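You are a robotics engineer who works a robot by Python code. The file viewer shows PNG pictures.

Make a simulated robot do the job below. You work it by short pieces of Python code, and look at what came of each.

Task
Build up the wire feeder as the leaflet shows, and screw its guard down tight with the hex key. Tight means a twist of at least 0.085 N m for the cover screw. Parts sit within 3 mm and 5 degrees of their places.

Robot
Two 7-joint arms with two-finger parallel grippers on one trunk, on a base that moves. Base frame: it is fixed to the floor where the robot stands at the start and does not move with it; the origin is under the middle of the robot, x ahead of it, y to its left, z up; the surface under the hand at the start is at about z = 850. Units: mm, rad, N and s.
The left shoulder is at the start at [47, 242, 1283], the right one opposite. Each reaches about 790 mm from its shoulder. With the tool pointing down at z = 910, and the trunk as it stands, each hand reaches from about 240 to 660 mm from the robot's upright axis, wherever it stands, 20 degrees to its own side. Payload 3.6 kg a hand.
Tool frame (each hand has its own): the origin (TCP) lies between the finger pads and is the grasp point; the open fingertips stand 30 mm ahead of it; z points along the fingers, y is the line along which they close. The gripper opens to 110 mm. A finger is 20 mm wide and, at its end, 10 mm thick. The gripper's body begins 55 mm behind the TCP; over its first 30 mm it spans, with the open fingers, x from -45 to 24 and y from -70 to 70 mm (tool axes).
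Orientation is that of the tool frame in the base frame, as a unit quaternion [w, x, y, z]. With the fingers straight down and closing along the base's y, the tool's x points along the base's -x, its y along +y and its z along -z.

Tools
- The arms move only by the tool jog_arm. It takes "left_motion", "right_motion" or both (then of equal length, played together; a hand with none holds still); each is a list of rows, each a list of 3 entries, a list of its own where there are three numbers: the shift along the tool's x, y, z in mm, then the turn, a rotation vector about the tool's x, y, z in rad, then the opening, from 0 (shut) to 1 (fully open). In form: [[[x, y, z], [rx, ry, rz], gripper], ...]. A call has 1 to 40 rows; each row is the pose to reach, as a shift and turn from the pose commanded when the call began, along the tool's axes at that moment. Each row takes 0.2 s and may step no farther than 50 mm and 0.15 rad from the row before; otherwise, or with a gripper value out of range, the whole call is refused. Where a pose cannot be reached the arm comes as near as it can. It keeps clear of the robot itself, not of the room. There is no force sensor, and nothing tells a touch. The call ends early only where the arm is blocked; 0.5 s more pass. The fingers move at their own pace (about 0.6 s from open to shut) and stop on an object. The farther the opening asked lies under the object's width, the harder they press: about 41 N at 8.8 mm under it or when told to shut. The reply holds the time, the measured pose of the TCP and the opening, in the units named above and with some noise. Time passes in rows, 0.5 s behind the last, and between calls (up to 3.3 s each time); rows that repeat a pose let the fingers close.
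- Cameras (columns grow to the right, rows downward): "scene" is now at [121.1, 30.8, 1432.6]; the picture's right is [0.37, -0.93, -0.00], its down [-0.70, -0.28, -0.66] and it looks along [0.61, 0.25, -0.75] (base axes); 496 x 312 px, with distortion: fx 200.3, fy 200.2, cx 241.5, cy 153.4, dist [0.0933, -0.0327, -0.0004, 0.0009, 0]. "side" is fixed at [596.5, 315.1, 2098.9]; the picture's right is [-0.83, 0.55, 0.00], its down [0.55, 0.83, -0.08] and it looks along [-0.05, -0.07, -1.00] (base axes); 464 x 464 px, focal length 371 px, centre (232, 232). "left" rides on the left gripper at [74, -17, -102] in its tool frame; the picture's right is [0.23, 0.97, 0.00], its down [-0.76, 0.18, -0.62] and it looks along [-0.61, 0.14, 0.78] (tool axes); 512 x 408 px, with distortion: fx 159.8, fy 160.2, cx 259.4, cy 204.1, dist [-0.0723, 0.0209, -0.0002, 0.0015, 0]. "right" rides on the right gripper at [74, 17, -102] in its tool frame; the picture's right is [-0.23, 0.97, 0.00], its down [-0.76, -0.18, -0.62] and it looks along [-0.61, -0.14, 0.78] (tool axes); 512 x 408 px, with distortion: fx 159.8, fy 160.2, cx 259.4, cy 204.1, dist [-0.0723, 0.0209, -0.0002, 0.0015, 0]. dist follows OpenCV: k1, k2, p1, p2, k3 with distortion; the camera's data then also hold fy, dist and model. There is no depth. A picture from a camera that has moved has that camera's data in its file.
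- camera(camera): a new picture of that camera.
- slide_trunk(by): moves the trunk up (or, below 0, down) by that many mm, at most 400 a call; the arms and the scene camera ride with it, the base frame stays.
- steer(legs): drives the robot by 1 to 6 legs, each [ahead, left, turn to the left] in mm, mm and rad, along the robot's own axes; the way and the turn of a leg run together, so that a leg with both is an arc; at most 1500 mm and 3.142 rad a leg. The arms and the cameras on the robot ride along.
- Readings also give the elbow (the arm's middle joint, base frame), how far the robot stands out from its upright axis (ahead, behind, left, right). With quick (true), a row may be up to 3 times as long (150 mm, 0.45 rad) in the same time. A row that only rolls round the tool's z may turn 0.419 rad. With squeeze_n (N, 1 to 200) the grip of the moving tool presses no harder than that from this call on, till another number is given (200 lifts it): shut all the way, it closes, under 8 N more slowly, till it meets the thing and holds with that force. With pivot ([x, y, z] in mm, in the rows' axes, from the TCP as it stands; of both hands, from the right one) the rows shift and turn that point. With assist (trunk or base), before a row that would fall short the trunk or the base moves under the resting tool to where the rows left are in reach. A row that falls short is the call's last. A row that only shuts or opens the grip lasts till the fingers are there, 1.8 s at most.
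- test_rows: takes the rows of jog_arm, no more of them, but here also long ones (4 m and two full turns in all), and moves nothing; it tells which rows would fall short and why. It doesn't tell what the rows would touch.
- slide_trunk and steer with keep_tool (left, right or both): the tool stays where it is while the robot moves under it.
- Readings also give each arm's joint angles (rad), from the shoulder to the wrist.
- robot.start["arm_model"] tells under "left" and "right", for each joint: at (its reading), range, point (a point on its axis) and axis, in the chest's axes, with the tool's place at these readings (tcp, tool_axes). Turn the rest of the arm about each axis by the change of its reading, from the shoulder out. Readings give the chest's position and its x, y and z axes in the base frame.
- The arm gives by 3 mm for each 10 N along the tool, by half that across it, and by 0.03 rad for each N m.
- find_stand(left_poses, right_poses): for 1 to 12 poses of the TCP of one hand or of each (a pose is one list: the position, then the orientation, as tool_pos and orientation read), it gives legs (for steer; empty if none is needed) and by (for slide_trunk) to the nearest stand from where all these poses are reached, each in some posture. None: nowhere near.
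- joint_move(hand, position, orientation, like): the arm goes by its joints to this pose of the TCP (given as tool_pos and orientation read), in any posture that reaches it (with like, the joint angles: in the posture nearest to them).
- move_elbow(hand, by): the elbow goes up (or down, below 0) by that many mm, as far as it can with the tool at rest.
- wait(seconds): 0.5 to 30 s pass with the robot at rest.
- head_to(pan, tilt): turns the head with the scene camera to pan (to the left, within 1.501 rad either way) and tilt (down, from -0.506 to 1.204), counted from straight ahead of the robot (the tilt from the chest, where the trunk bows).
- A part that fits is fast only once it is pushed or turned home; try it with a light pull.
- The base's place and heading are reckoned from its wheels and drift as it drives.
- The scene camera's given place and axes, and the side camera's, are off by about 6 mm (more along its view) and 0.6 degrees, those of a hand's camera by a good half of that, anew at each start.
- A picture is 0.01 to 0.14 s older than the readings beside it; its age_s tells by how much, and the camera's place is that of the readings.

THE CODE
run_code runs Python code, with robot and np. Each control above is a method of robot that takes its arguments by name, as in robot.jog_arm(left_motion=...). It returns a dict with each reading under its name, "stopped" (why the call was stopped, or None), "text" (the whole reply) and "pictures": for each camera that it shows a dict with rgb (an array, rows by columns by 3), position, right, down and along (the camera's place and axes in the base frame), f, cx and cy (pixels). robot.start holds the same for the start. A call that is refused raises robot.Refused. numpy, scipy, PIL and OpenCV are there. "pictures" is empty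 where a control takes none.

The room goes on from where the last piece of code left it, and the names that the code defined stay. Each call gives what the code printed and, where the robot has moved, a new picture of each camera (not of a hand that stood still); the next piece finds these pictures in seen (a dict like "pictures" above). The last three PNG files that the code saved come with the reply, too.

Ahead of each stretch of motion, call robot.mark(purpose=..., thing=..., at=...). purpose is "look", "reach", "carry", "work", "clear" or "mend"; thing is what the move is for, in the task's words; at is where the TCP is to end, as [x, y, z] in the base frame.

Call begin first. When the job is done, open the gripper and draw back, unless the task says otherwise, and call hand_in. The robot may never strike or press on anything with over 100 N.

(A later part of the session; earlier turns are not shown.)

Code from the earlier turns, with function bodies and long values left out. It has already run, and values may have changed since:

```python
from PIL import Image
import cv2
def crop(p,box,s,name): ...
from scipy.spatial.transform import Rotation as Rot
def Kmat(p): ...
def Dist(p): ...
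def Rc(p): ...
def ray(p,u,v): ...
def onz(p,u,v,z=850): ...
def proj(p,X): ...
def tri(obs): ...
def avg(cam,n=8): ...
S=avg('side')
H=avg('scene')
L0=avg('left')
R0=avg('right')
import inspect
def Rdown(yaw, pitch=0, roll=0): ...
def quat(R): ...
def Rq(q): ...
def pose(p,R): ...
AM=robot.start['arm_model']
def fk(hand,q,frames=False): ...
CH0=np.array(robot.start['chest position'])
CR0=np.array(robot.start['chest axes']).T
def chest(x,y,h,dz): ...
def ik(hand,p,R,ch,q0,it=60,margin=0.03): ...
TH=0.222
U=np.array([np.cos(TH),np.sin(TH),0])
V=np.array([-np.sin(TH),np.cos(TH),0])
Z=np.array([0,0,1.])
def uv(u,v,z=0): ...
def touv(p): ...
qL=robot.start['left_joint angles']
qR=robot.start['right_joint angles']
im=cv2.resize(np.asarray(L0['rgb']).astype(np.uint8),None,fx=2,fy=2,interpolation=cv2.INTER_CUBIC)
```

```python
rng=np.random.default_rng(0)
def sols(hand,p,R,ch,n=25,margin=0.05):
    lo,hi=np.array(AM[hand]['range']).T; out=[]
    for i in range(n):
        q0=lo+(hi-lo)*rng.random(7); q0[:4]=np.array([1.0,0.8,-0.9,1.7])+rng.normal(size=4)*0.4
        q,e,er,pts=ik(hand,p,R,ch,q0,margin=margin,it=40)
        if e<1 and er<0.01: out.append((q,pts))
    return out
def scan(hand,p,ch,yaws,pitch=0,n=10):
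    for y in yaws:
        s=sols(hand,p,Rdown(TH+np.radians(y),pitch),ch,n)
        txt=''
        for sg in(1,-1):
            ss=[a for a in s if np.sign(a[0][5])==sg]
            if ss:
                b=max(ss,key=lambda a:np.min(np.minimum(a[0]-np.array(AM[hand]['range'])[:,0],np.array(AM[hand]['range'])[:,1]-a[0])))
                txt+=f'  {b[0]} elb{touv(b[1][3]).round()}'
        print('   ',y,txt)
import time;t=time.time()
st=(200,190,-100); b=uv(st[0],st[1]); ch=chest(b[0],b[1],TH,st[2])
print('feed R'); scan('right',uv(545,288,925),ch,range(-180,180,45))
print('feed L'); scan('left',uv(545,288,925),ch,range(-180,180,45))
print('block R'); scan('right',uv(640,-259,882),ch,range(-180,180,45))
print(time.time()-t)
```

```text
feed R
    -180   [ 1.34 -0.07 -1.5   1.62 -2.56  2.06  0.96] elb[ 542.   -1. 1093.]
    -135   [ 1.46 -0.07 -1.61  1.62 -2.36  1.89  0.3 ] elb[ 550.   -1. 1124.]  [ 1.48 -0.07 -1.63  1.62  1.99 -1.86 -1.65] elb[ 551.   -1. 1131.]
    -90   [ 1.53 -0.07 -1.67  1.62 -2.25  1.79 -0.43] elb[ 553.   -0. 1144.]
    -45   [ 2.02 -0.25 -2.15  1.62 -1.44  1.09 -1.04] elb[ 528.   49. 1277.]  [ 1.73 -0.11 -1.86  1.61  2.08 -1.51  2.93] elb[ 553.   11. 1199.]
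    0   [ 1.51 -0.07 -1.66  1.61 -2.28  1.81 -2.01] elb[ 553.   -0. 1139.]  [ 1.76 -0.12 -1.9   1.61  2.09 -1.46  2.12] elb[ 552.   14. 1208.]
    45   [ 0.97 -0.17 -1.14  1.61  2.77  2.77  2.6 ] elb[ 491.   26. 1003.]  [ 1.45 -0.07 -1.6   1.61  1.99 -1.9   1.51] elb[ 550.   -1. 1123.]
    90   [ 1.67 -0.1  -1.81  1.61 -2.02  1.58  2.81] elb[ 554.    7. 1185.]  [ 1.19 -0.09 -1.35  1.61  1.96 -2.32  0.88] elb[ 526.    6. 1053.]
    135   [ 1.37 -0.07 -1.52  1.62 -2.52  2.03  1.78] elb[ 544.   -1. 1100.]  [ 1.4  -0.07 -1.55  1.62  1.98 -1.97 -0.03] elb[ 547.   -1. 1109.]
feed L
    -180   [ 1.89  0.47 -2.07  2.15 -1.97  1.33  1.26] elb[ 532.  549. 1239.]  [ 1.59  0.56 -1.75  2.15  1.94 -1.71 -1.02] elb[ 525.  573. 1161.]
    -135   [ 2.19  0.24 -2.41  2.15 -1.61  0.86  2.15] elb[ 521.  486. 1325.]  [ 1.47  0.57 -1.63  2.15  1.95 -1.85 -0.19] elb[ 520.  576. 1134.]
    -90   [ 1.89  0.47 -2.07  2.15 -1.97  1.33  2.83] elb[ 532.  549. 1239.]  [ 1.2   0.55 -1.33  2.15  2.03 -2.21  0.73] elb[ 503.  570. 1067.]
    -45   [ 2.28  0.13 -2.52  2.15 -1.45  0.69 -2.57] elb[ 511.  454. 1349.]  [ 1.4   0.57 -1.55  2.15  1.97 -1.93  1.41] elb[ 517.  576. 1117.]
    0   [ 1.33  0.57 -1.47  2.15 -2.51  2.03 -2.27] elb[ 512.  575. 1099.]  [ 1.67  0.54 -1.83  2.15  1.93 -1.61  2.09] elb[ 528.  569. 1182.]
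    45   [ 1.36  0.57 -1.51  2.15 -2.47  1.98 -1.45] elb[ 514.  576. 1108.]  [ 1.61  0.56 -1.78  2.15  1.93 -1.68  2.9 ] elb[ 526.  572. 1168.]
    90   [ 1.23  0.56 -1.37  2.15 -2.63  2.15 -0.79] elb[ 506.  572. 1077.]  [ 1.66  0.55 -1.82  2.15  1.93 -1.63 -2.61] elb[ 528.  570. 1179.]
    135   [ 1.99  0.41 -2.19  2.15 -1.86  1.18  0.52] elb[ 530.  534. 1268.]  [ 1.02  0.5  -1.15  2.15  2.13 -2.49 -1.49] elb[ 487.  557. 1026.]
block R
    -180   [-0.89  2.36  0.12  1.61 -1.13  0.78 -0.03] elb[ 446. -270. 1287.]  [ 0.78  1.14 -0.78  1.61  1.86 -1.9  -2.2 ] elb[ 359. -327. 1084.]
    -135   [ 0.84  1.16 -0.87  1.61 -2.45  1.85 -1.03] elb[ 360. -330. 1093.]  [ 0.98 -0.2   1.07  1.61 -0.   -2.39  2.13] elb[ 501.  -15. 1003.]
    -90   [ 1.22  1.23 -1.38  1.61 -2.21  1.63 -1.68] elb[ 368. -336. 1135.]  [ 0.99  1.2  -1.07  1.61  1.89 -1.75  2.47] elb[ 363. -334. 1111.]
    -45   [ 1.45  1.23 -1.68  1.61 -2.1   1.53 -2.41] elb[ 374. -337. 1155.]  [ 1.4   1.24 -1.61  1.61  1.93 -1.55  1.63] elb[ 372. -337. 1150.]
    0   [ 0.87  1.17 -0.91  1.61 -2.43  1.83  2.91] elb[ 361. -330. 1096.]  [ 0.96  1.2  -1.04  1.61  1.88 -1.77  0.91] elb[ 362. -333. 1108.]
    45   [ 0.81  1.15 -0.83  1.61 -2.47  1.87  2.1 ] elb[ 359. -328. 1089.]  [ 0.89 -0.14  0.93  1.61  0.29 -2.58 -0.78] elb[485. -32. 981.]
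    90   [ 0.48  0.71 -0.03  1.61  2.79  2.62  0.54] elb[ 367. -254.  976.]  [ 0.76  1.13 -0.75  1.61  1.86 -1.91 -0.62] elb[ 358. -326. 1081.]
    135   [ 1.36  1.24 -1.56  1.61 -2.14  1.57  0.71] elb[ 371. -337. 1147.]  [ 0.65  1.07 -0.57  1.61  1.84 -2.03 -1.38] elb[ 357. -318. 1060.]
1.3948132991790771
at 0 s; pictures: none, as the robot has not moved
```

```python
def ony(p,u,v,y=0):
    d=ray(p,u,v); o=np.array(p['position'],float); return o+d*(y-o[1])/d[1]
print('logo',ony(S,900/3,280/3))
print('chest corner',tri([(S,1090/3,240/3),(H,103,243)]))
for pt in[(875,300),(858,180),(905,365),(870,440),(830,470)]: print(pt,ony(S,pt[0]/3,pt[1]/3))
def marg(hand,q):
    r=np.array(AM[hand]['range']); return np.min(np.minimum(q-r[:,0],r[:,1]-q))
def best(hand,p,R,ch,sg=None,n=8):
    s=sols(hand,p,R,ch,n)
    if sg: s=[a for a in s if np.sign(a[0][5])==sg]
    if not s: return None
    return max(s,key=lambda a:marg(hand,a[0]))
d=np.radians
tasks=[('block','right',uv(640,-259,882),Rdown(TH)),('feedR0','right',uv(545,288,925),Rdown(TH)),('feedR90','right',uv(545,288,925),Rdown(TH+d(90))),('feedR0hi','right',uv(545,288,1020),Rdown(TH)),('blk1','right',uv(493,-9,882),Rdown(TH)),
 ('feedL','left',uv(545,288,925),Rdown(TH)),('feedL-90','left',uv(545,288,1020),Rdown(TH-d(90))),('gear2','left',uv(893,490,885),Rdown(TH-d(90))),('guard','left',uv(785,590,882),Rdown(TH)),('guide1','left',uv(932,585,882),Rdown(TH,0.8)),('guide2','left',uv(934,460,882),Rdown(TH-d(50),0.8))]
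for st in [(250,260,-0.3,-120),(250,300,-0.2,-120),(260,300,-0.1,-150),(230,260,-0.4,-120)]:
    b=uv(st[0],st[1]); ch=chest(b[0],b[1],TH+st[2],st[3]); print(st)
    for n,h,p,R in tasks:
        a=best(h,p,R,ch,n=12); print('  ',n,None if a is None else (a[0],touv(a[1][3]).round()))
print(robot.find_stand(left_poses=[pose(p,R) for n,h,p,R in tasks if h=='left'],right_poses=[pose(p,R) for n,h,p,R in tasks if h=='right'])['text'])
```

```text
logo [ 140.38    0.   1007.22]
chest corner (array([ 126.77,  133.67, 1293.16]), [array([-1.8,  0.2]), array([-7.6,  2.8])])
(875, 300) [168.77   0.   995.31]
(858, 180) [ 241.85    0.   1292.15]
(905, 365) [ 55.31   0.   658.98]
(870, 440) [ 49.27   0.   328.02]
(830, 470) [123.26   0.   296.64]
(250, 260, -0.3, -120)
   block (array([ 1.25,  0.89, -1.23,  1.34,  1.92, -1.87,  0.7 ]), array([ 351., -261., 1088.]))
   feedR0 (array([ 1.34, -0.15, -1.5 ,  1.77,  2.05, -2.17,  2.35]), array([ 523.,    2., 1074.]))
   feedR90 (array([ 1.43, -0.15, -1.57,  1.77, -2.44,  2.02,  2.51]), array([ 529.,   -1., 1099.]))
   feedR0hi (array([ 1.89, -0.15, -1.6 ,  1.77, -1.88,  1.75, -2.07]), array([ 527.,    0., 1237.]))
   blk1 (array([ 1.16,  0.89, -1.4 ,  2.35,  1.87, -1.99,  1.78]), array([ 344., -257., 1066.]))
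   feedL (array([ 1.36,  0.62, -1.49,  2.43, -2.5 ,  2.08, -1.76]), array([ 661.,  552., 1088.]))
   feedL-90 (array([ 1.34,  0.52, -1.08,  2.43, -2.58,  2.63,  2.65]), array([ 668.,  522., 1092.]))
   gear2 (array([ 1.26,  0.85, -1.18,  1.16,  1.91, -1.89, -0.4 ]), array([ 635.,  620., 1088.]))
   guard (array([ 0.99,  1.33, -1.07,  1.68,  1.94, -1.74,  1.16]), array([ 537.,  734., 1113.]))
   guide1 (array([ 0.97,  1.24, -1.19,  1.56,  0.92, -0.85,  1.2 ]), array([ 552.,  720., 1093.]))
   guide2 (array([ 0.6 ,  0.59, -0.02,  1.32,  1.48, -1.48, -0.28]), array([565., 598., 954.]))
(250, 300, -0.2, -120)
   block (array([ 1.04,  1.03, -0.93,  1.32,  1.89, -1.94,  0.62]), array([ 352., -228., 1074.]))
   feedR0 (array([ 1.4 ,  0.07, -1.53,  1.97,  2.06, -2.09,  2.38]), array([ 547.,   -0., 1087.]))
   feedR90 (array([ 1.18,  0.04, -1.35,  1.97,  2.15, -2.46,  0.99]), array([ 528.,   12., 1029.]))
   feedR0hi (array([ 1.59,  0.05, -1.37,  1.97,  2.38, -2.21,  2.5 ]), array([ 557.,    5., 1152.]))
   blk1 (array([ 0.94,  1.14, -1.17,  2.41, -2.58,  1.96, -2.78]), array([ 316., -238., 1072.]))
   feedL (array([ 1.34,  0.38, -1.47,  2.23, -2.56,  2.16, -1.87]), array([ 643.,  558., 1074.]))
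   feedL-90 (array([ 2.59,  0.12, -2.24,  2.23,  2.53, -0.88,  0.31]), array([ 540.,  501., 1406.]))
   gear2 (array([ 1.38,  0.59, -1.33,  0.97,  1.92, -1.84, -0.42]), array([ 636.,  620., 1097.]))
   guard (array([ 1.31,  1.1 , -1.41,  1.63,  1.95, -1.73,  1.25]), array([ 552.,  756., 1113.]))
   guide1 (array([ 1.04,  0.99, -1.16,  1.5 ,  0.9 , -1.  ,  1.2 ]), array([ 554.,  737., 1063.]))
   guide2 (array([ 1.2 ,  0.83, -1.31,  1.22,  1.87, -0.76, -0.3 ]), array([ 593.,  693., 1070.]))
(260, 300, -0.1, -150)
   block (array([ 0.65,  1.12, -0.37,  1.5 ,  1.96, -2.22,  0.78]), array([ 356., -230., 1025.]))
   feedR0 (array([ 1.5 ,  0.16, -1.52,  2.09, -2.37,  2.05, -2.01]), array([ 588.,    3., 1090.]))
   feedR90 (array([ 1.75,  0.15, -1.72,  2.09,  2.11, -1.68,  0.77]), array([ 590.,    6., 1163.]))
   feedR0hi (array([ 1.94,  0.17, -1.55,  2.06, -1.85,  1.81, -1.93]), array([ 577.,    1., 1223.]))
   blk1 None
   feedL (array([ 1.57,  0.27, -1.57,  2.19, -2.28,  1.95, -1.76]), array([ 642.,  561., 1110.]))
   feedL-90 (array([ 1.76,  0.27, -1.4 ,  2.15,  2.47, -2.06,  1.13]), array([ 640.,  559., 1175.]))
   gear2 (array([ 1.37,  0.41, -1.14,  0.88,  1.85, -2.02, -0.39]), array([ 628.,  606., 1064.]))
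   guard (array([ 1.25,  0.95, -1.2 ,  1.59,  2.  , -1.98,  1.35]), array([ 546.,  753., 1064.]))
   guide1 (array([ 0.9 ,  0.77, -0.78,  1.48,  0.92, -1.24,  1.  ]), array([540., 717., 986.]))
   guide2 (array([ 1.08,  0.63, -0.92,  1.19,  1.68, -1.08, -0.2 ]), array([ 580.,  677., 1006.]))
(230, 260, -0.4, -120)
   block (array([ 1.35,  0.64, -1.32,  1.07,  1.91, -1.84,  0.59]), array([ 353., -232., 1093.]))
   feedR0 (array([ 1.36, -0.26, -1.51,  1.62,  2.03, -2.13,  2.18]), array([ 481.,    8., 1081.]))
   feedR90 (array([ 1.45, -0.25, -1.57,  1.62, -2.42,  1.99,  2.38]), array([ 486.,    5., 1105.]))
   feedR0hi (array([ 1.74, -0.26, -1.49,  1.62, -2.14,  1.99, -2.32]), array([ 490.,    4., 1192.]))
   blk1 (array([ 1.2 ,  0.72, -1.41,  2.19,  1.9 , -2.02,  1.7 ]), array([ 320., -241., 1059.]))
   feedL (array([ 1.48,  0.77, -1.62,  2.46, -2.37,  1.9 , -1.65]), array([ 665.,  551., 1123.]))
   feedL-90 (array([ 1.79,  0.77, -1.52,  2.46,  2.39, -1.93,  1.16]), array([ 666.,  551., 1200.]))
   gear2 (array([ 1.18,  0.96, -1.07,  1.16,  1.9 , -1.9 , -0.42]), array([ 631.,  613., 1085.]))
   guard (array([ 1.03,  1.46, -1.19,  1.67,  1.97, -1.61,  1.09]), array([ 538.,  726., 1137.]))
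   guide1 (array([ 0.3 ,  1.12, -0.25,  1.55,  0.95, -1.02,  0.94]), array([ 529.,  697., 1031.]))
   guide2 (array([ 0.57,  0.94, -0.32,  1.31,  1.71, -1.13, -0.32]), array([ 569.,  647., 1007.]))
legs: [[75.0, 300.0, 0.0]]
by: -300.0
at 0 s; pictures: scene, side
```

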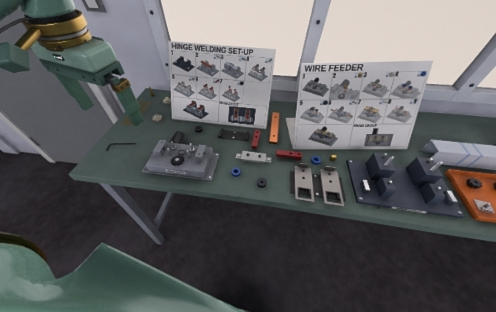

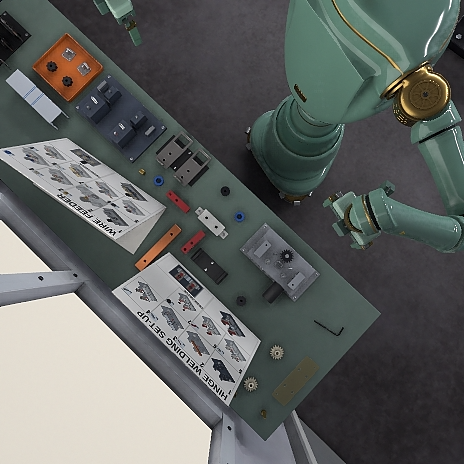

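```python
robot.mark(purpose="reach",thing="wire feeder parts on the bench",at=[492,-356,1100])
r=robot.slide_trunk(by=-110)
print(r['text'])
```

```text
clock: 2.0
left_tool_pos: [322.2, 382.1, 1096.8]
left_orientation: [0.001, 0.0, 1.0, 0.001]
left_width: 109.7
left_joint angles: [1.351, 1.531, -0.74, 2.281, 2.831, -2.478, 1.765]
left_elbow: [113.0, 553.0, 1181.3]
right_tool_pos: [491.6, -355.1, 1090.8]
right_orientation: [0.001, 0.0, 1.0, 0.0]
right_width: 110.2
right_joint angles: [1.791, 1.047, -1.307, 1.682, -2.417, 2.407, 2.878]
right_elbow: [256.3, -499.2, 1192.1]
trunk travel left (down, up): [-288.0, 475.0]
robot x, y, heading: [-1.0, -0.7, -0.001]
stands out: [540.0, 270.0, 620.0, 568.0]
chest position: [56.3, -0.4, 1176.1]
chest axes: [[0.9875, 0.0, -0.1574], [0.0, 1.0, -0.0001], [0.1574, 0.0001, 0.9875]]
head pan, tilt: [0.384, 0.85]
at 2 s; pictures: scene, right, left, side
```

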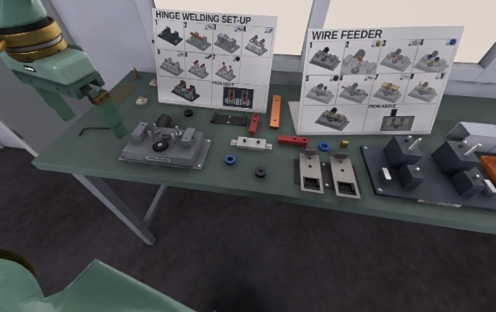

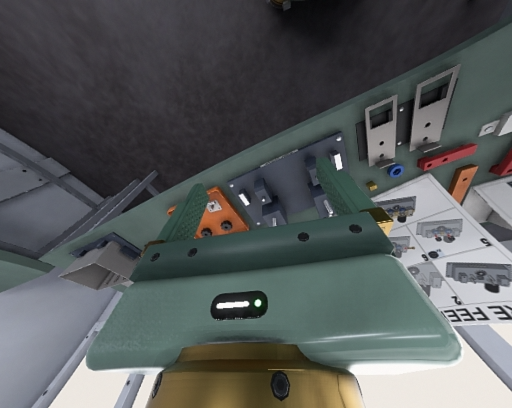

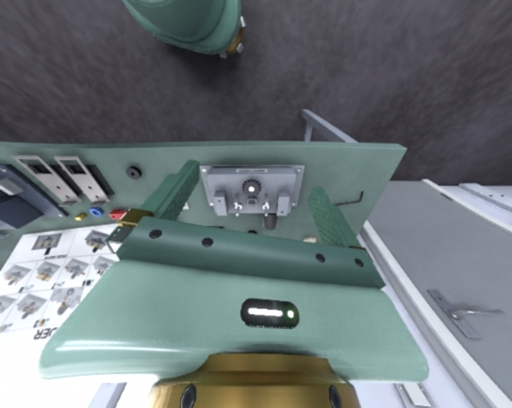

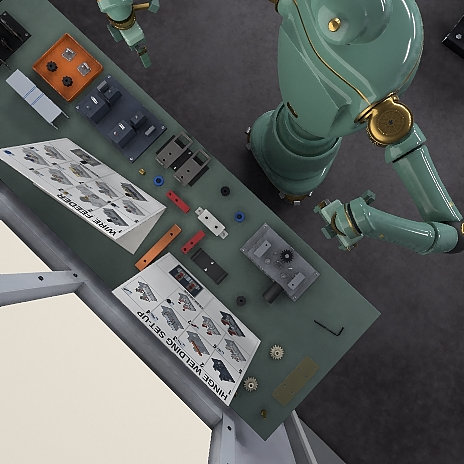

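```python
LOG=[]
def keep(tag):
    for k,p in seen.items(): LOG.append(dict(p,tag=tag,cam=k))
for k,p in robot.start['pictures'].items(): LOG.append(dict(p,tag='start',cam=k))
keep('trunk')
def chest(x,y,h,dz):
    Rz=Rot.from_euler('z',h).as_matrix(); a=0.0747-dz*0.000758
    return Rz@np.array([27.1-dz*0.2655,0,1284.3+dz*0.984])+[x,y,0],Rz@Rot.from_euler('y',a).as_matrix()
for st in [(210,260,-0.25,-110),(220,280,-0.2,-110),(200,280,-0.3,-110),(220,300,-0.15,-110)]:
    b=uv(st[0],st[1]); ch=chest(b[0],b[1],TH+st[2],st[3]); print(st,b)
    for n,h,p,R in tasks:
        a=best(h,p,R,ch,sg=-1,n=14); print('  ',n,None if a is None else (a[0],touv(a[1][3]).round()))
crop(seen['scene'],(290,20,470,140),7,'a.png')
crop(seen['scene'],(60,50,300,190),6,'b.png')
crop(seen['side'],(230,30,420,230),5,'c.png')
```

```text
(210, 260, -0.25, -110) [147.6  299.86   0.  ]
   block (array([ 1.25,  0.92, -1.15,  1.35,  1.89, -1.87,  0.72]), array([ 351., -266., 1088.]))
   feedR0 (array([ 1.44, -0.13, -1.53,  1.74,  2.01, -2.1 ,  2.31]), array([ 525.,    1., 1087.]))
   feedR90 (array([ 1.45, -0.13, -1.54,  1.74,  2.01, -2.07,  0.73]), array([ 526.,    0., 1090.]))
   feedR0hi (array([ 1.78, -0.13, -1.5 ,  1.76,  2.29, -1.99,  2.3 ]), array([ 536.,   -1., 1192.]))
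   blk1 (array([ 1.55,  0.9 , -1.77,  2.34,  1.76, -1.68,  1.74]), array([ 371., -265., 1129.]))
   feedL (array([ 1.07,  0.54, -1.16,  2.37,  2.26, -2.61,  2.94]), array([ 600.,  553., 1012.]))
   feedL-90 (array([ 1.85,  0.62, -1.54,  2.38,  2.32, -1.9 ,  1.06]), array([ 643.,  560., 1207.]))
   gear2 (array([ 1.41,  0.72, -1.27,  0.96,  1.9 , -1.82, -0.53]), array([ 624.,  594., 1102.]))
   guard (array([ 0.8 ,  1.09, -0.62,  1.56,  1.87, -2.02,  1.19]), array([ 521.,  708., 1060.]))
   guide1 (array([ 0.98,  1.09, -1.02,  1.43,  0.95, -0.87,  1.03]), array([ 537.,  700., 1072.]))
   guide2 (array([ 0.89,  0.76, -0.54,  1.15,  1.7 , -1.15, -0.39]), array([ 564.,  630., 1014.]))
(220, 280, -0.2, -110) [152.95 321.57   0.  ]
   block (array([ 1.2 ,  1.05, -1.11,  1.39,  1.9 , -1.84,  0.67]), array([ 351., -256., 1094.]))
   feedR0 (array([ 1.53, -0.01, -1.6 ,  1.88,  2.01, -1.96,  2.33]), array([ 552.,   -1., 1111.]))
   feedR90 (array([ 1.17, -0.05, -1.32,  1.88,  2.15, -2.6 ,  1.05]), array([ 516.,   18., 1014.]))
   feedR0hi (array([ 1.79, -0.01, -1.5 ,  1.9 ,  2.3 , -1.98,  2.36]), array([ 557.,   -1., 1194.]))
   blk1 (array([-1.1 ,  2.23,  0.78,  2.41,  1.63, -1.26,  1.65]), array([ 400., -241., 1217.]))
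   feedL (array([ 1.58,  0.47, -1.65,  2.29,  1.97, -1.88,  2.63]), array([ 647.,  559., 1127.]))
   feedL-90 (array([ 2.3 ,  0.4 , -1.96,  2.31,  2.27, -1.33,  0.73]), array([ 612.,  544., 1326.]))
   gear2 (array([ 1.4 ,  0.61, -1.24,  0.96,  1.86, -1.85, -0.48]), array([ 628.,  604., 1096.]))
   guard (array([ 1.25,  1.13, -1.24,  1.59,  1.91, -1.77,  1.18]), array([ 538.,  737., 1108.]))
   guide1 (array([ 0.81,  0.89, -0.67,  1.45,  0.88, -1.07,  0.93]), array([ 530.,  700., 1020.]))
   guide2 (array([ 1.01,  0.76, -0.8 ,  1.17,  1.72, -1.02, -0.34]), array([ 573.,  658., 1030.]))
(200, 280, -0.3, -110) [133.44 317.16   0.  ]
   block (array([ 1.4 ,  0.82, -1.34,  1.16,  1.92, -1.78,  0.58]), array([ 353., -238., 1105.]))
   feedR0 (array([ 1.38, -0.12, -1.47,  1.72,  2.01, -2.19,  2.27]), array([ 496.,    6., 1071.]))
   feedR90 (array([ 1.51, -0.12, -1.58,  1.72,  2.01, -1.99,  0.62]), array([ 506.,    1., 1106.]))
   feedR0hi (array([ 1.85, -0.12, -1.55,  1.73,  2.3 , -1.89,  2.16]), array([ 511.,    1., 1211.]))
   blk1 (array([ 1.01,  0.83, -1.13,  2.25,  1.9 , -2.19,  1.74]), array([ 311., -230., 1031.]))
   feedL (array([ 1.16,  0.57, -1.23,  2.33,  2.16, -2.44,  2.86]), array([ 615.,  556., 1032.]))
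   feedL-90 (array([ 2.69,  0.28, -2.38,  2.35,  2.39, -0.87,  0.36]), array([ 548.,  497., 1411.]))
   gear2 (array([ 1.29,  0.71, -1.01,  0.97,  1.79, -1.94, -0.47]), array([ 623.,  595., 1080.]))
   guard (array([ 0.87,  1.17, -0.76,  1.58,  1.89, -1.91,  1.19]), array([ 529.,  724., 1081.]))
   guide1 (array([ 1.3 ,  1.17, -1.5 ,  1.45,  0.92, -0.76,  1.24]), array([ 555.,  712., 1113.]))
   guide2 (array([ 1.27,  0.98, -1.36,  1.17,  2.08, -0.71, -0.51]), array([ 587.,  668., 1092.]))
(220, 300, -0.15, -110) [148.55 341.08   0.  ]
   block (array([ 1.25,  1.16, -1.22,  1.37,  1.94, -1.74,  0.58]), array([ 354., -243., 1113.]))
   feedR0 (array([ 1.37,  0.1 , -1.46,  1.99,  2.05, -2.22,  2.47]), array([ 549.,    3., 1065.]))
   feedR90 (array([ 1.52,  0.11, -1.59,  1.99,  2.01, -1.98,  0.81]), array([ 561.,   -1., 1107.]))
   feedR0hi (array([ 1.79,  0.1 , -1.5 ,  2.  ,  2.31, -1.98,  2.4 ]), array([ 567.,   -0., 1194.]))
   blk1 (array([ 1.85,  1.16, -2.15,  2.44,  1.66, -1.47,  1.59]), array([ 363., -246., 1175.]))
   feedL (array([ 2.48, -0.14, -2.43,  2.19,  2.15, -0.54,  1.98]), array([ 558.,  431., 1366.]))
   feedL-90 (array([ 1.38,  0.24, -1.13,  2.2 ,  2.74, -2.81,  1.7 ]), array([ 630.,  532., 1080.]))
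   gear2 (array([ 1.34,  0.43, -0.99,  0.84,  1.69, -1.98, -0.47]), array([ 622.,  592., 1076.]))
   guard (array([ 1.28,  1.  , -1.25,  1.55,  1.91, -1.82,  1.24]), array([ 543.,  746., 1098.]))
   guide1 (array([ 0.9 ,  0.79, -0.76,  1.41,  0.85, -1.1 ,  0.97]), array([ 534.,  708., 1017.]))
   guide2 (array([ 0.98,  0.55, -0.59,  1.11,  1.55, -1.17, -0.32]), array([ 568.,  643., 1004.]))
at 2 s; pictures: a.png, b.png, c.png
```

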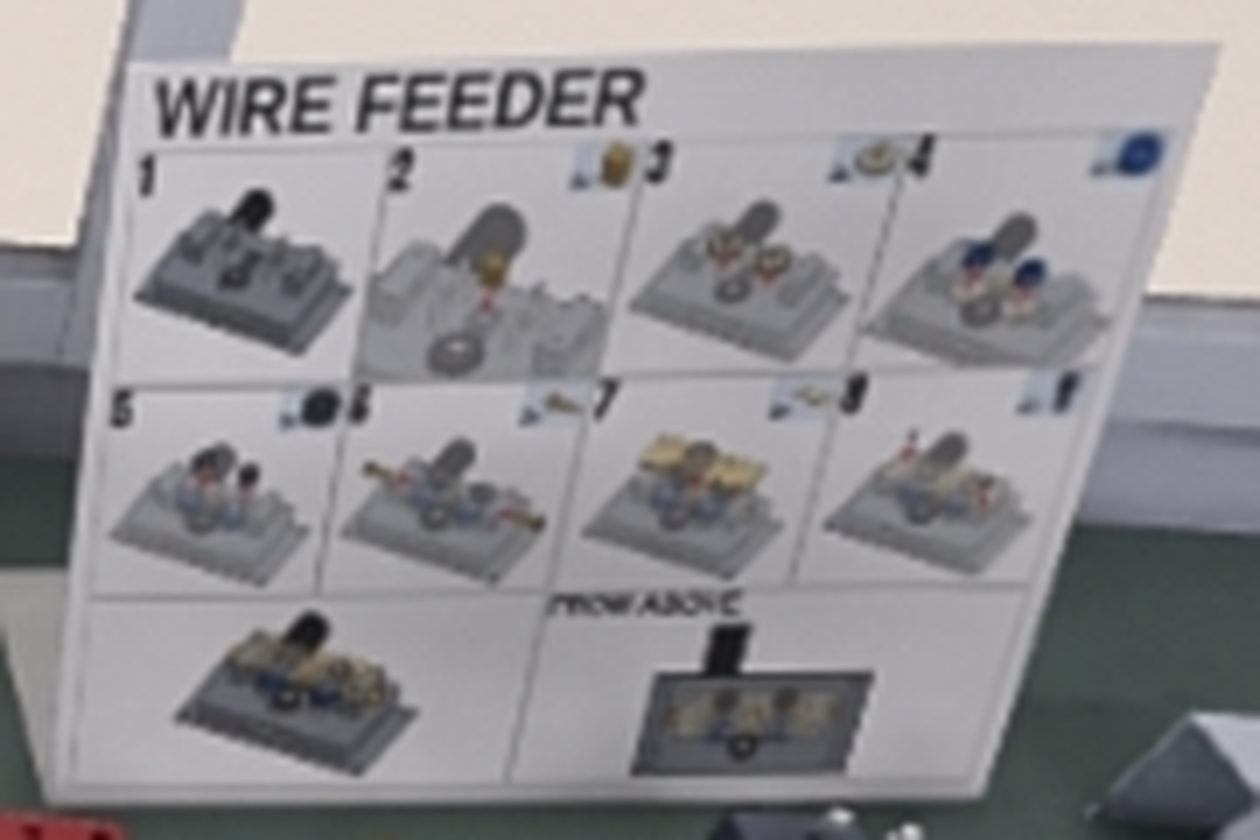

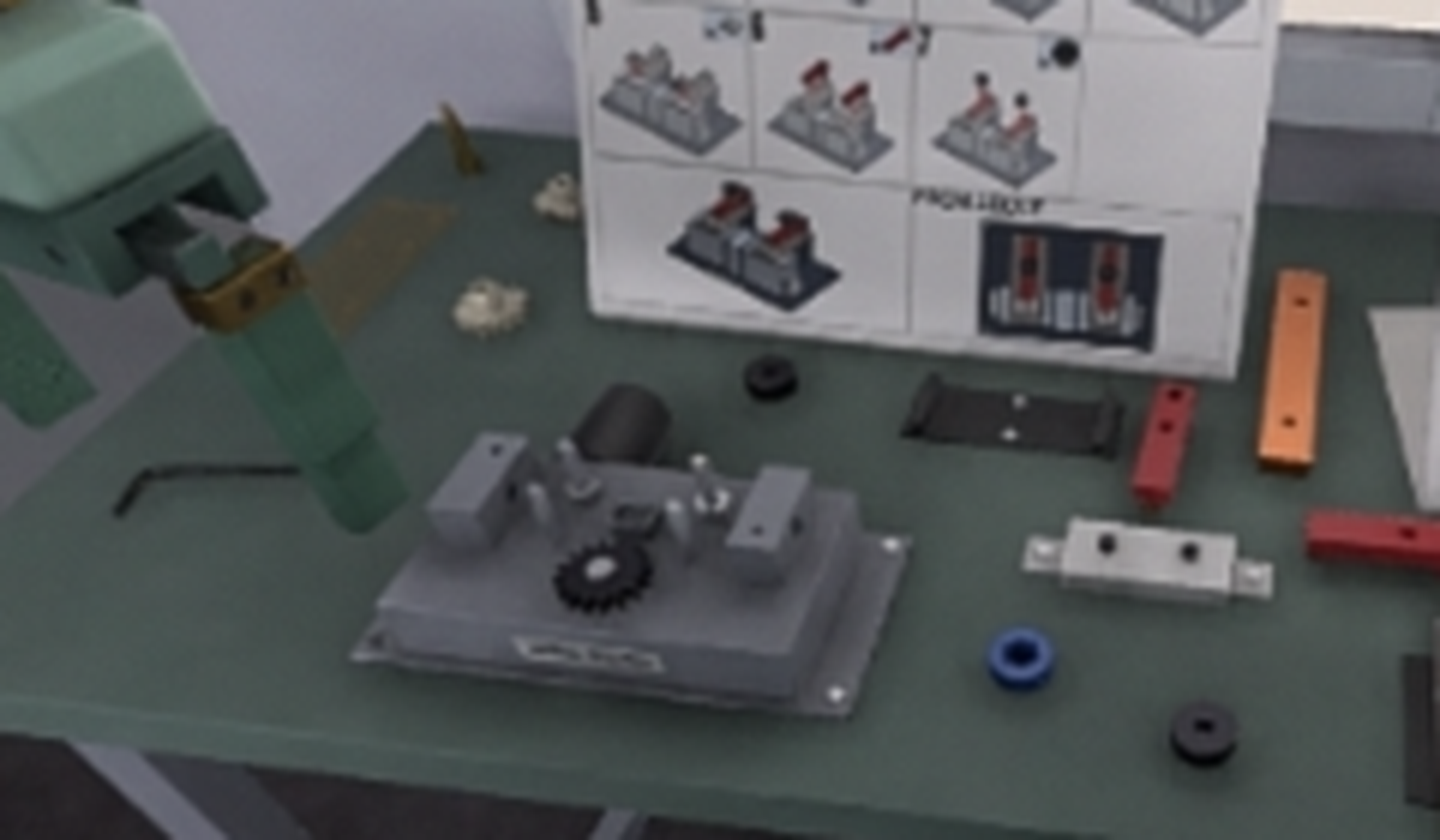

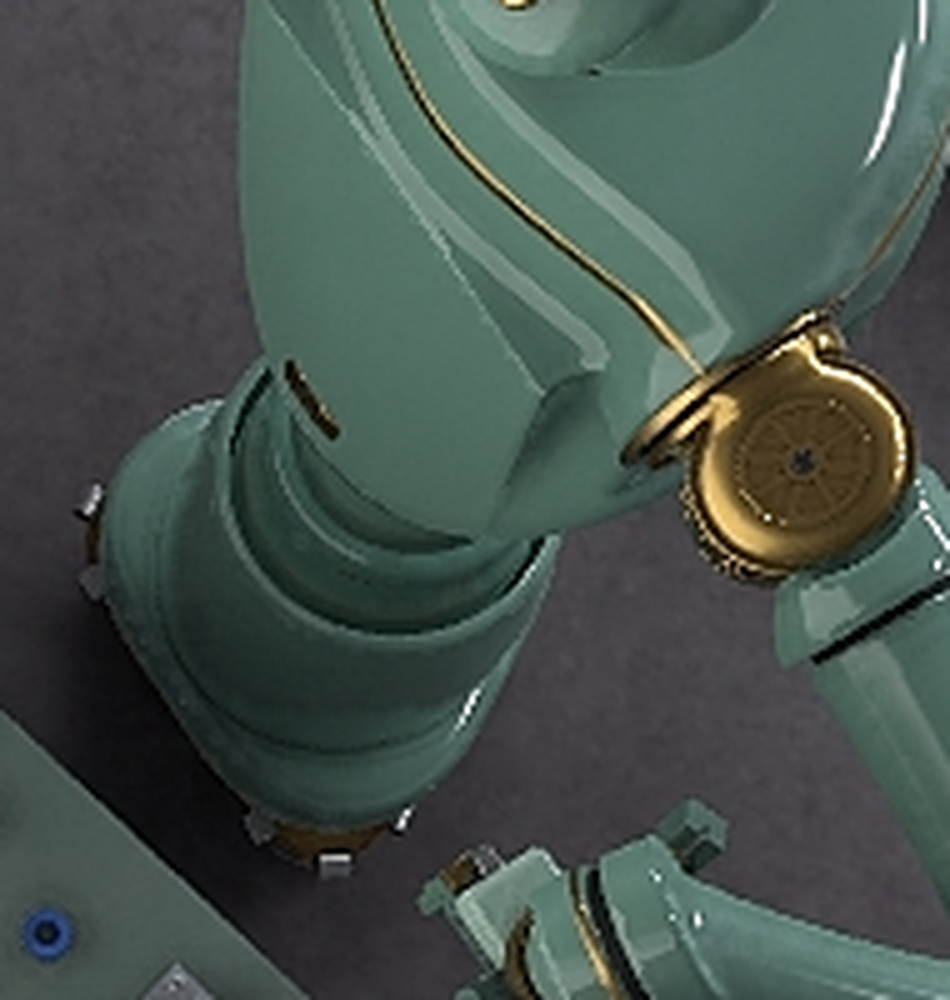

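```python
robot.mark(purpose="reach",thing="wire feeder and its parts",at=[625,-55,1091])
r=robot.steer(legs=[[133,300,0]])
print(r['text'])
```

```text
clock: 4.5
left_tool_pos: [460.4, 680.5, 1096.0]
left_orientation: [0.001, 0.002, 1.0, 0.001]
left_width: 109.7
left_joint angles: [1.349, 1.529, -0.742, 2.279, 2.829, -2.48, 1.765]
left_elbow: [252.3, 850.5, 1183.1]
right_tool_pos: [625.7, -56.5, 1090.4]
right_orientation: [-0.001, 0.003, 1.0, 0.0]
right_width: 110.2
right_joint angles: [1.789, 1.047, -1.307, 1.682, -2.416, 2.405, 2.88]
right_elbow: [387.8, -198.8, 1192.3]
trunk travel left (down, up): [-289.0, 474.0]
robot x, y, heading: [135.5, 296.8, -0.009]
stands out: [542.0, 322.0, 620.0, 568.0]
chest position: [193.6, 299.3, 1175.3]
chest axes: [[0.9874, -0.0046, -0.1583], [0.0046, 1.0, -0.0005], [0.1583, -0.0002, 0.9874]]
head pan, tilt: [0.384, 0.85]
at 4 s; pictures: scene, right, left, side
```

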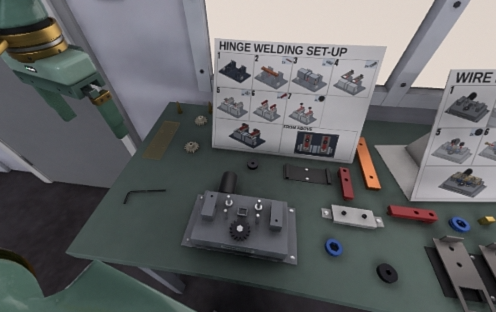

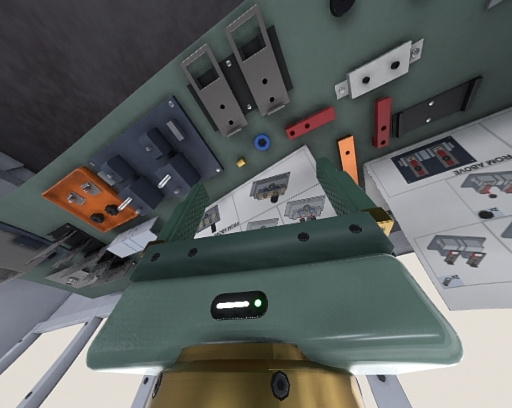

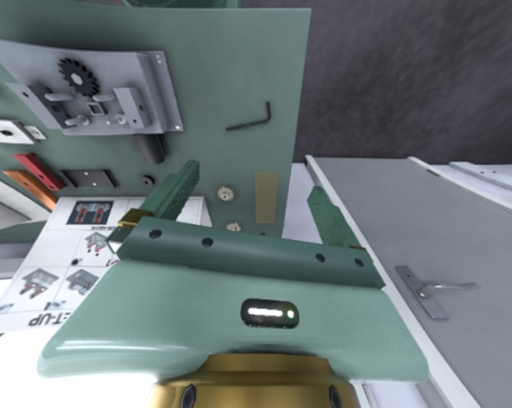

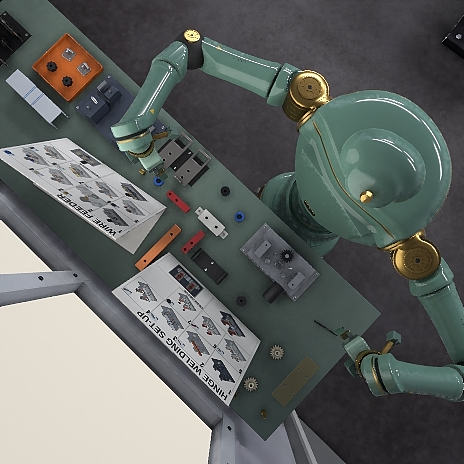

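```python
keep('stand')
ST=r
def chest_now(r): return np.array(r['chest position']),np.array(r['chest axes']).T
CH=chest_now(r)
H1=seen['scene']; R1=seen['right']; L1=seen['left']; S1=seen['side']
Ht=[p for p in LOG if p['tag']=='trunk' and p['cam']=='scene'][0]
TL=tri([(S,348/3-.33,717/3-.33),(H,280+150/7-.43,50+90/7-.43),(Ht,290+128/7-.43,20+62/7-.43)]); print(TL)
BL=onz(S,498/3-.33,622/3-.33,850); BR=onz(S,202/3-.33,413/3-.33,850)
print(BL,onz(H,280+90/7-.43,50+693/7-.43),onz(Ht,290+50/7-.43,20+805/7-.43),onz(R1,306,144.5))
print(BR,onz(H,280+893/7-.43,50+693/7-.43),onz(Ht,290+985/7-.43,20+798/7-.43))
BL=np.array([686,38,850.]); BR=np.array([838,-354,850.])
e1=(BR-BL)/np.linalg.norm(BR-BL); e2=TL[0]-BL; print(np.linalg.norm(e2)); e2-=e1*(e2@e1); e2/=np.linalg.norm(e2); nn=np.cross(e1,e2); print(e1,e2,nn)
yawL=np.arctan2(-nn[1],-nn[0]); pitL=np.arccos(nn[2]); print(yawL,pitL)
RL=Rdown(yawL,pitL)
def leafpose(a,b,dist): return BL+a*e1+(b+74)*e2+(dist-102)*nn
for dist in(300,180):
    p=leafpose(215,205,dist); print(p)
    for a in sols('right',p,RL,CH,14): print('  ',a[0],a[1][3].round())
```

```text
(array([ 817.39,   97.99, 1121.09]), [array([1.3, 1.3]), array([0.8, 0.3]), array([ 0.9, -0.7])])
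[681.02  33.86 850.  ] [692.9   46.25 850.  ] [692.18  44.29 850.  ] [682.78  31.87 850.  ]
[ 834.75 -358.21  850.  ] [ 850.55 -347.48  850.  ] [ 851.17 -348.49  850.  ]
307.1706286228652
[ 0.36 -0.93  0.  ] [0.44 0.17 0.88] [-0.82 -0.32  0.47]
0.36990606745655763 1.0819731768136216
[ 722.89 -178.29 1189.3 ]
   [ 1.1   1.22 -0.36  1.53  1.94 -1.3   0.1 ] [ 320. -233. 1127.]
   [ 1.11  1.23 -0.39  1.53  1.95 -1.29  0.1 ] [ 319. -234. 1129.]
   [ 1.37  0.22  0.79  1.53  1.47 -2.73  0.28] [ 500.  -32. 1088.]
   [ 2.77  1.31 -2.51  1.53 -1.15  0.75  2.5 ] [ 279. -240. 1244.]
   [-0.13  2.02  0.18  1.53  2.81 -0.57 -0.62] [ 278. -222. 1298.]
   [ 1.37  1.34 -0.79  1.53 -1.71  1.11  2.56] [ 302. -242. 1161.]
   [-0.19  1.93  0.33  1.53 -0.87  0.64  2.37] [ 277. -231. 1275.]
   [ 1.07  1.19 -0.3   1.53  1.92 -1.34  0.12] [ 325. -230. 1120.]
   [-0.23  1.9   0.4   1.53  2.53 -0.66 -0.38] [ 277. -234. 1266.]
   [-0.13  2.02  0.18  1.53  2.81 -0.57 -0.62] [ 278. -222. 1298.]
   [ 1.45  1.36 -0.88  1.53  2.05 -1.09  0.01] [ 300. -243. 1166.]
   [ 1.59  1.38 -1.06  1.53  2.08 -1.04 -0.01] [ 296. -244. 1175.]
   [ 2.28  1.39 -1.88  1.53 -1.4   0.89  2.56] [ 286. -245. 1209.]
[ 821.67 -139.99 1132.95]
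   [ 1.25  0.9  -0.5   1.23 -2.11  1.22  2.44] [ 404. -180. 1100.]
   [ 1.18  0.8  -0.29  1.23 -2.3   1.36  2.36] [ 416. -162. 1081.]
   [ 1.36  0.99 -0.76  1.23  1.81 -1.07 -0.06] [ 393. -194. 1125.]
   [ 2.37  0.96 -2.48  1.23 -0.46  0.48  2.14] [ 380. -189. 1269.]
   [ 2.33  0.98 -2.41  1.23  2.81 -0.49 -0.68] [ 379. -192. 1262.]
   [ 1.18  0.8  -0.29  1.23  1.61 -1.36 -0.02] [ 416. -162. 1081.]
   [ 1.89  1.1  -1.65  1.23  2.18 -0.72 -0.24] [ 377. -208. 1197.]
   [ 1.15  0.64 -0.02  1.23 -2.58  1.56  2.2 ] [ 436. -130. 1060.]
   [ 2.35  0.97 -2.46  1.23 -0.5   0.48  2.17] [ 379. -190. 1266.]
at 4 s; pictures: none, as the robot has not moved
```

```python
def fkw(hand,q,ch=None):
    cp,cR=CH if ch is None else ch
    pos,R,pts,axs=fk(hand,q,True); return cR@pos+cp,cR@R,(cR@pts.T).T+cp
qa=np.array(ST['right_joint angles']); qb=np.array([1.45,1.36,-0.88,1.53,2.05,-1.09,0.01])
for s in np.linspace(0,1,11):
    p,R,pts=fkw('right',qa+(qb-qa)*s); tip=p+30*R[:,2]
    print(round(s,1),p.round(),R[:,2],R[:,0],'leaf dist',round((tip-BL)@nn))
```

```text
0.0 [ 626.  -58. 1091.] [-0.  0. -1.] [-1.    0.01  0.  ] leaf dist 179
0.1 [ 632.  -16. 1100.] [ 0.04  0.32 -0.95] [-0.87 -0.45 -0.19] leaf dist 161
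0.2 [ 640.   29. 1136.] [ 0.1   0.66 -0.75] [-0.58 -0.57 -0.58] leaf dist 155
0.3 [ 654.   55. 1199.] [ 0.19  0.89 -0.41] [-0.25 -0.36 -0.9 ] leaf dist 166
0.4 [ 676.   46. 1274.] [ 0.33  0.94 -0.01] [ 0.06 -0.03 -1.  ] leaf dist 187
0.5 [ 707.   -2. 1336.] [0.52 0.79 0.32] [ 0.3   0.18 -0.94] leaf dist 208
0.6 [ 739.  -73. 1362.] [0.73 0.51 0.45] [ 0.41  0.2  -0.89] leaf dist 215
0.7 [ 765. -144. 1344.] [0.9  0.23 0.36] [ 0.33  0.14 -0.93] leaf dist 206
0.8 [ 773. -189. 1294.] [0.99 0.08 0.09] [ 0.09  0.08 -0.99] leaf dist 185
0.9 [ 759. -199. 1235.] [ 0.97  0.12 -0.23] [-0.23 -0.   -0.97] leaf dist 168
1.0 [ 722. -178. 1191.] [ 0.82  0.32 -0.47] [-0.43 -0.18 -0.88] leaf dist 169
at 4 s; pictures: none, as the robot has not moved
```

```python
p=leafpose(215,205,290)
robot.mark(purpose="look",thing="wire feeder leaflet",at=p.tolist())
r=robot.joint_move(hand='right',position=p.tolist(),orientation=quat(RL),like=qb.tolist())
print(r['text']); ST=r
def rect(pic,O,ex,ey,w,h,s,name=None):
    xs=(np.arange(int(w*s))+.5)/s; ys=(np.arange(int(h*s))+.5)/s
    X=np.array(O)+xs[None,:,None]*np.array(ex)+ys[:,None,None]*np.array(ey)
    pp=proj(pic,X.reshape(-1,3)).reshape(len(ys),len(xs),2).astype(np.float32)
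    im=cv2.remap(np.asarray(pic['rgb']).astype(np.float32),pp[...,0],pp[...,1],cv2.INTER_LANCZOS4)
    im=np.clip(im,0,255).astype(np.uint8)
    if name: Image.fromarray(im).save(name)
    return im
pic=robot.camera(camera='right')['pictures']['right']
_=rect(pic,BL-10*e1+310*e2,e1,-e2,440,320,3.4,'a.png')
```

```text
clock: 9.7
left_tool_pos: [460.4, 679.5, 1096.4]
left_orientation: [0.001, 0.002, 1.0, 0.001]
left_width: 109.7
left_joint angles: [1.339, 1.531, -0.747, 2.279, 2.806, -2.461, 1.747]
left_elbow: [253.1, 854.3, 1186.0]
right_tool_pos: [731.8, -175.4, 1183.5]
right_orientation: [0.506, -0.157, 0.843, 0.094]
right_width: 110.2
right_joint angles: [1.386, 1.321, -0.82, 1.506, 2.014, -1.089, 0.014]
right_elbow: [308.4, -240.7, 1160.4]
trunk travel left (down, up): [-289.0, 474.0]
robot x, y, heading: [135.4, 296.5, -0.009]
stands out: [651.0, 322.0, 620.0, 609.0]
chest position: [190.8, 299.1, 1177.6]
chest axes: [[0.9878, -0.0046, -0.1554], [0.0047, 1.0, 0.0], [0.1554, -0.0008, 0.9878]]
head pan, tilt: [0.384, 0.85]
at 10 s; pictures: scene, right, side, a.png
```

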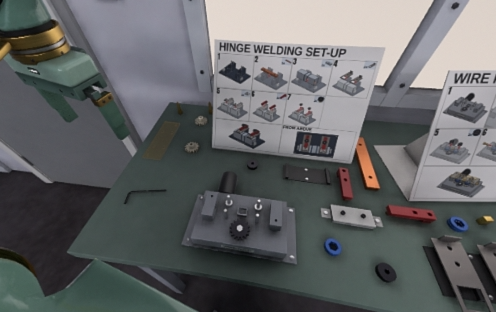

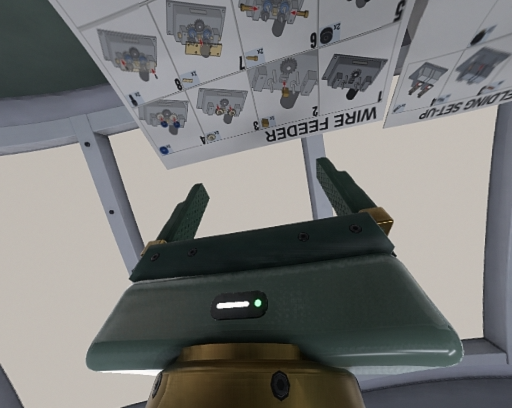

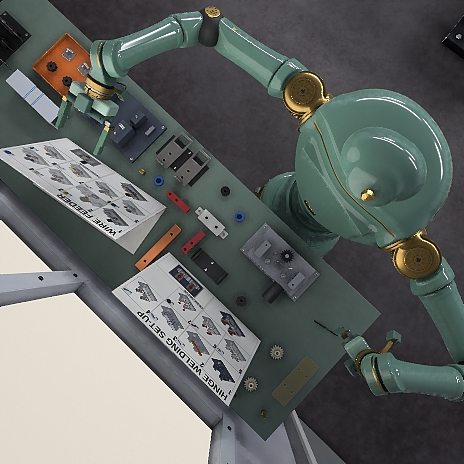

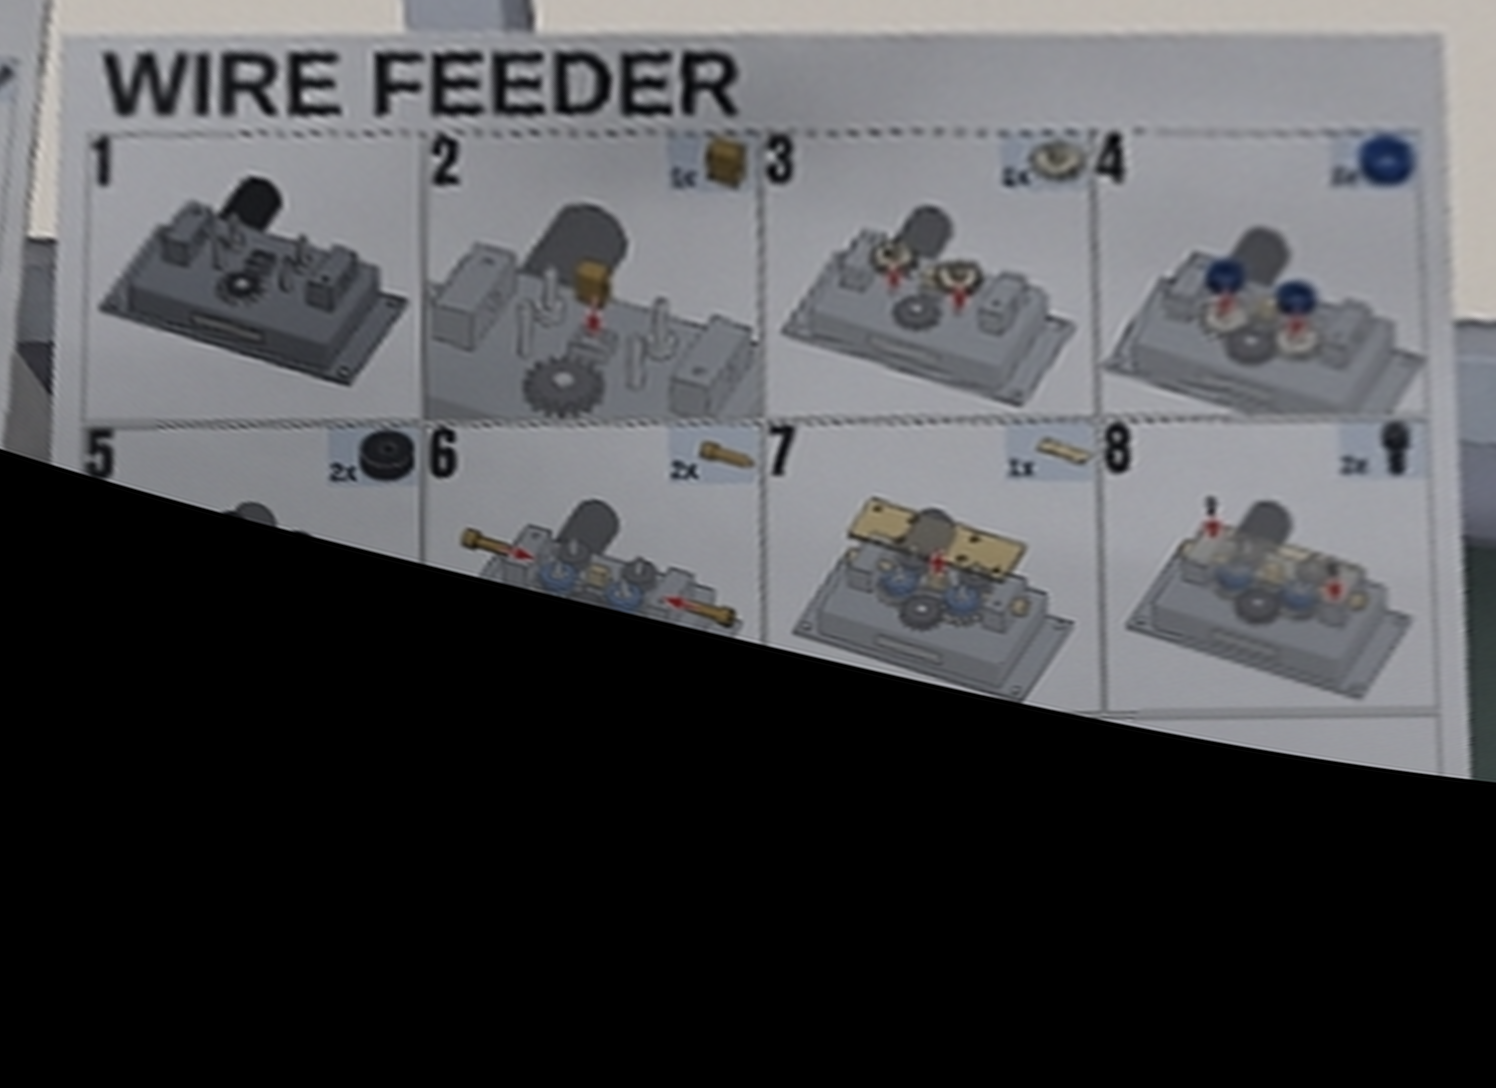

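```python
from scipy.spatial.transform import Slerp
CMD={}; GR={'left':1.0,'right':1.0}
def meas(hand,r=None):
    r=ST if r is None else r
    return np.array(r[hand+'_tool_pos'],float),Rq(r[hand+'_orientation'])
CMD['right']=(p.copy(),RL.copy()); CMD['left']=meas('left')
def path(start,wps,step=40,astep=0.125,blend=40,n=None,nmin=2,ease=True):
    # wps: (p,R,g); corners are rounded, the pace eases in and out
    W=[start]+list(wps)
    P=np.array([w[0] for w in W],float); Rs=Rot.from_matrix(np.array([w[1] for w in W])); G=np.array([w[2] for w in W],float)
    seg=np.array([max(np.linalg.norm(P[i+1]-P[i]),(Rs[i].inv()*Rs[i+1]).magnitude()*step/astep,1e-3) for i in range(len(W)-1)])
    s=np.r_[0,np.cumsum(seg)]; sl=Slerp(s,Rs)
    def lin(t): t=min(max(t,0),s[-1]); return np.array([np.interp(t,s,P[:,k]) for k in range(3)]),sl(t)
    def at(t):
        for i in range(1,len(W)-1):
            b=min(blend,seg[i-1]*.5,seg[i]*.5)
            if abs(t-s[i])<b:
                f=(t-s[i]+b)/(2*b); (pa,Ra),(pm,Rm),(pb,Rb)=lin(s[i]-b),lin(s[i]),lin(s[i]+b)
                pp=(1-f)**2*pa+2*f*(1-f)*pm+f*f*pb
                rv=(1-f)**2*(Rm.inv()*Ra).as_rotvec()+f*f*(Rm.inv()*Rb).as_rotvec()
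                return pp,Rm*Rot.from_rotvec(rv)
        return lin(t)
    N=max(nmin,int(np.ceil(s[-1]/step))+(2 if ease and s[-1]>step else 0)) if n is None else n
    w=np.ones(N)
    if ease and N>=4: w[0]=.5; w[-1]=.3; w[-2]=.7
    ts=np.cumsum(w)/w.sum()*s[-1]
    return [(at(t)[0],at(t)[1].as_matrix(),float(np.interp(t,s,G))) for t in ts]
def torows(start,pts):
    p0,R0=start[0],start[1]
    return [[(R0.T@(p-p0)).round(3).tolist(),Rot.from_matrix(R0.T@R).as_rotvec().round(5).tolist(),round(float(np.clip(g,0,1)),4)] for p,R,g in pts]
def report(r,hands):
    print('stopped:',r['stopped'],'| clock',r.get('clock'))
    for h in hands:
        p,R=meas(h,r); c=CMD[h]
        print(h,'uvz',touv(p),'err(uvz)',touv(p-c[0]),'rot err',np.round(Rot.from_matrix(R@c[1].T).as_rotvec(),4).tolist(),'w',r[h+'_width'],'q',r[h+'_joint angles'])
def play(tr,test=False,**kw):
    global ST,CH
    args={h+'_motion':torows(CMD[h],pts) for h,pts in tr.items()}
    if test:
        t=robot.test_rows(**args); print(t['text']); return t
    r=robot.jog_arm(**args,**kw); ST=r; CH=chest_now(r)
    for h,pts in tr.items(): CMD[h]=(pts[-1][0].copy(),pts[-1][1].copy()); GR[h]=pts[-1][2]
    for k,pp in r['pictures'].items(): LOG.append(dict(pp,tag=r['clock'],cam=k,tool=meas(k,r) if k in CMD else None,cmd=CMD.get(k),w=r.get(k+'_width')))
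    report(r,tr.keys())
    if r['stopped']: print(r['text'])
    return r
def go(hand,wps,test=False,squeeze_n=None,hold=0,**kw):
    pts=path((*CMD[hand],GR[hand]),wps,**kw); pts+= [pts[-1]]*hold
    return play({hand:pts},test=test,**({} if squeeze_n is None else dict(squeeze_n=squeeze_n)))
def snap(cam):
    pp=robot.camera(camera=cam)['pictures'][cam]
    pp=dict(pp,cam=cam,tag=ST['clock'],tool=meas(cam) if cam in CMD else None,cmd=CMD.get(cam),w=ST.get(cam+'_width')); return pp
p=leafpose(195,130,178)
go('right',[(p,RL,1)],test=True)
robot.mark(purpose="look",thing="wire feeder leaflet",at=p.tolist())
r=go('right',[(p,RL,1)])
print(r['text'][-300:],r['pictures'].keys())
pic=snap('right')
_=rect(pic,BL-10*e1+280*e2,e1,-e2,225,220,6,'a.png')
_=rect(pic,BL+200*e1+280*e2,e1,-e2,225,220,6,'b.png')
```

```text
every row is in reach
stopped: None | clock 11.7
right uvz [ 733.19 -302.05 1064.7 ] err(uvz) [-1.46  0.57 -1.1 ] rot err [0.0008, -0.0019, -0.0034] w 110.2 q [1.176, 1.171, -0.88, 1.463, 1.791, -0.766, -0.079]
142, -2.967]
trunk travel left (down, up): [-289.0, 474.0]
robot x, y, heading: [135.4, 296.5, -0.009]
stands out: [701.0, 322.0, 620.0, 588.0]
chest position: [190.7, 299.1, 1177.7]
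chest axes: [[0.9878, -0.0046, -0.1553], [0.0047, 1.0, 0.0], [0.1553, -0.0007, 0.9879]]
head pan, tilt: [0.384, 0.85] dict_keys([])
at 12 s; pictures: scene, right, side, a.png, b.png
```

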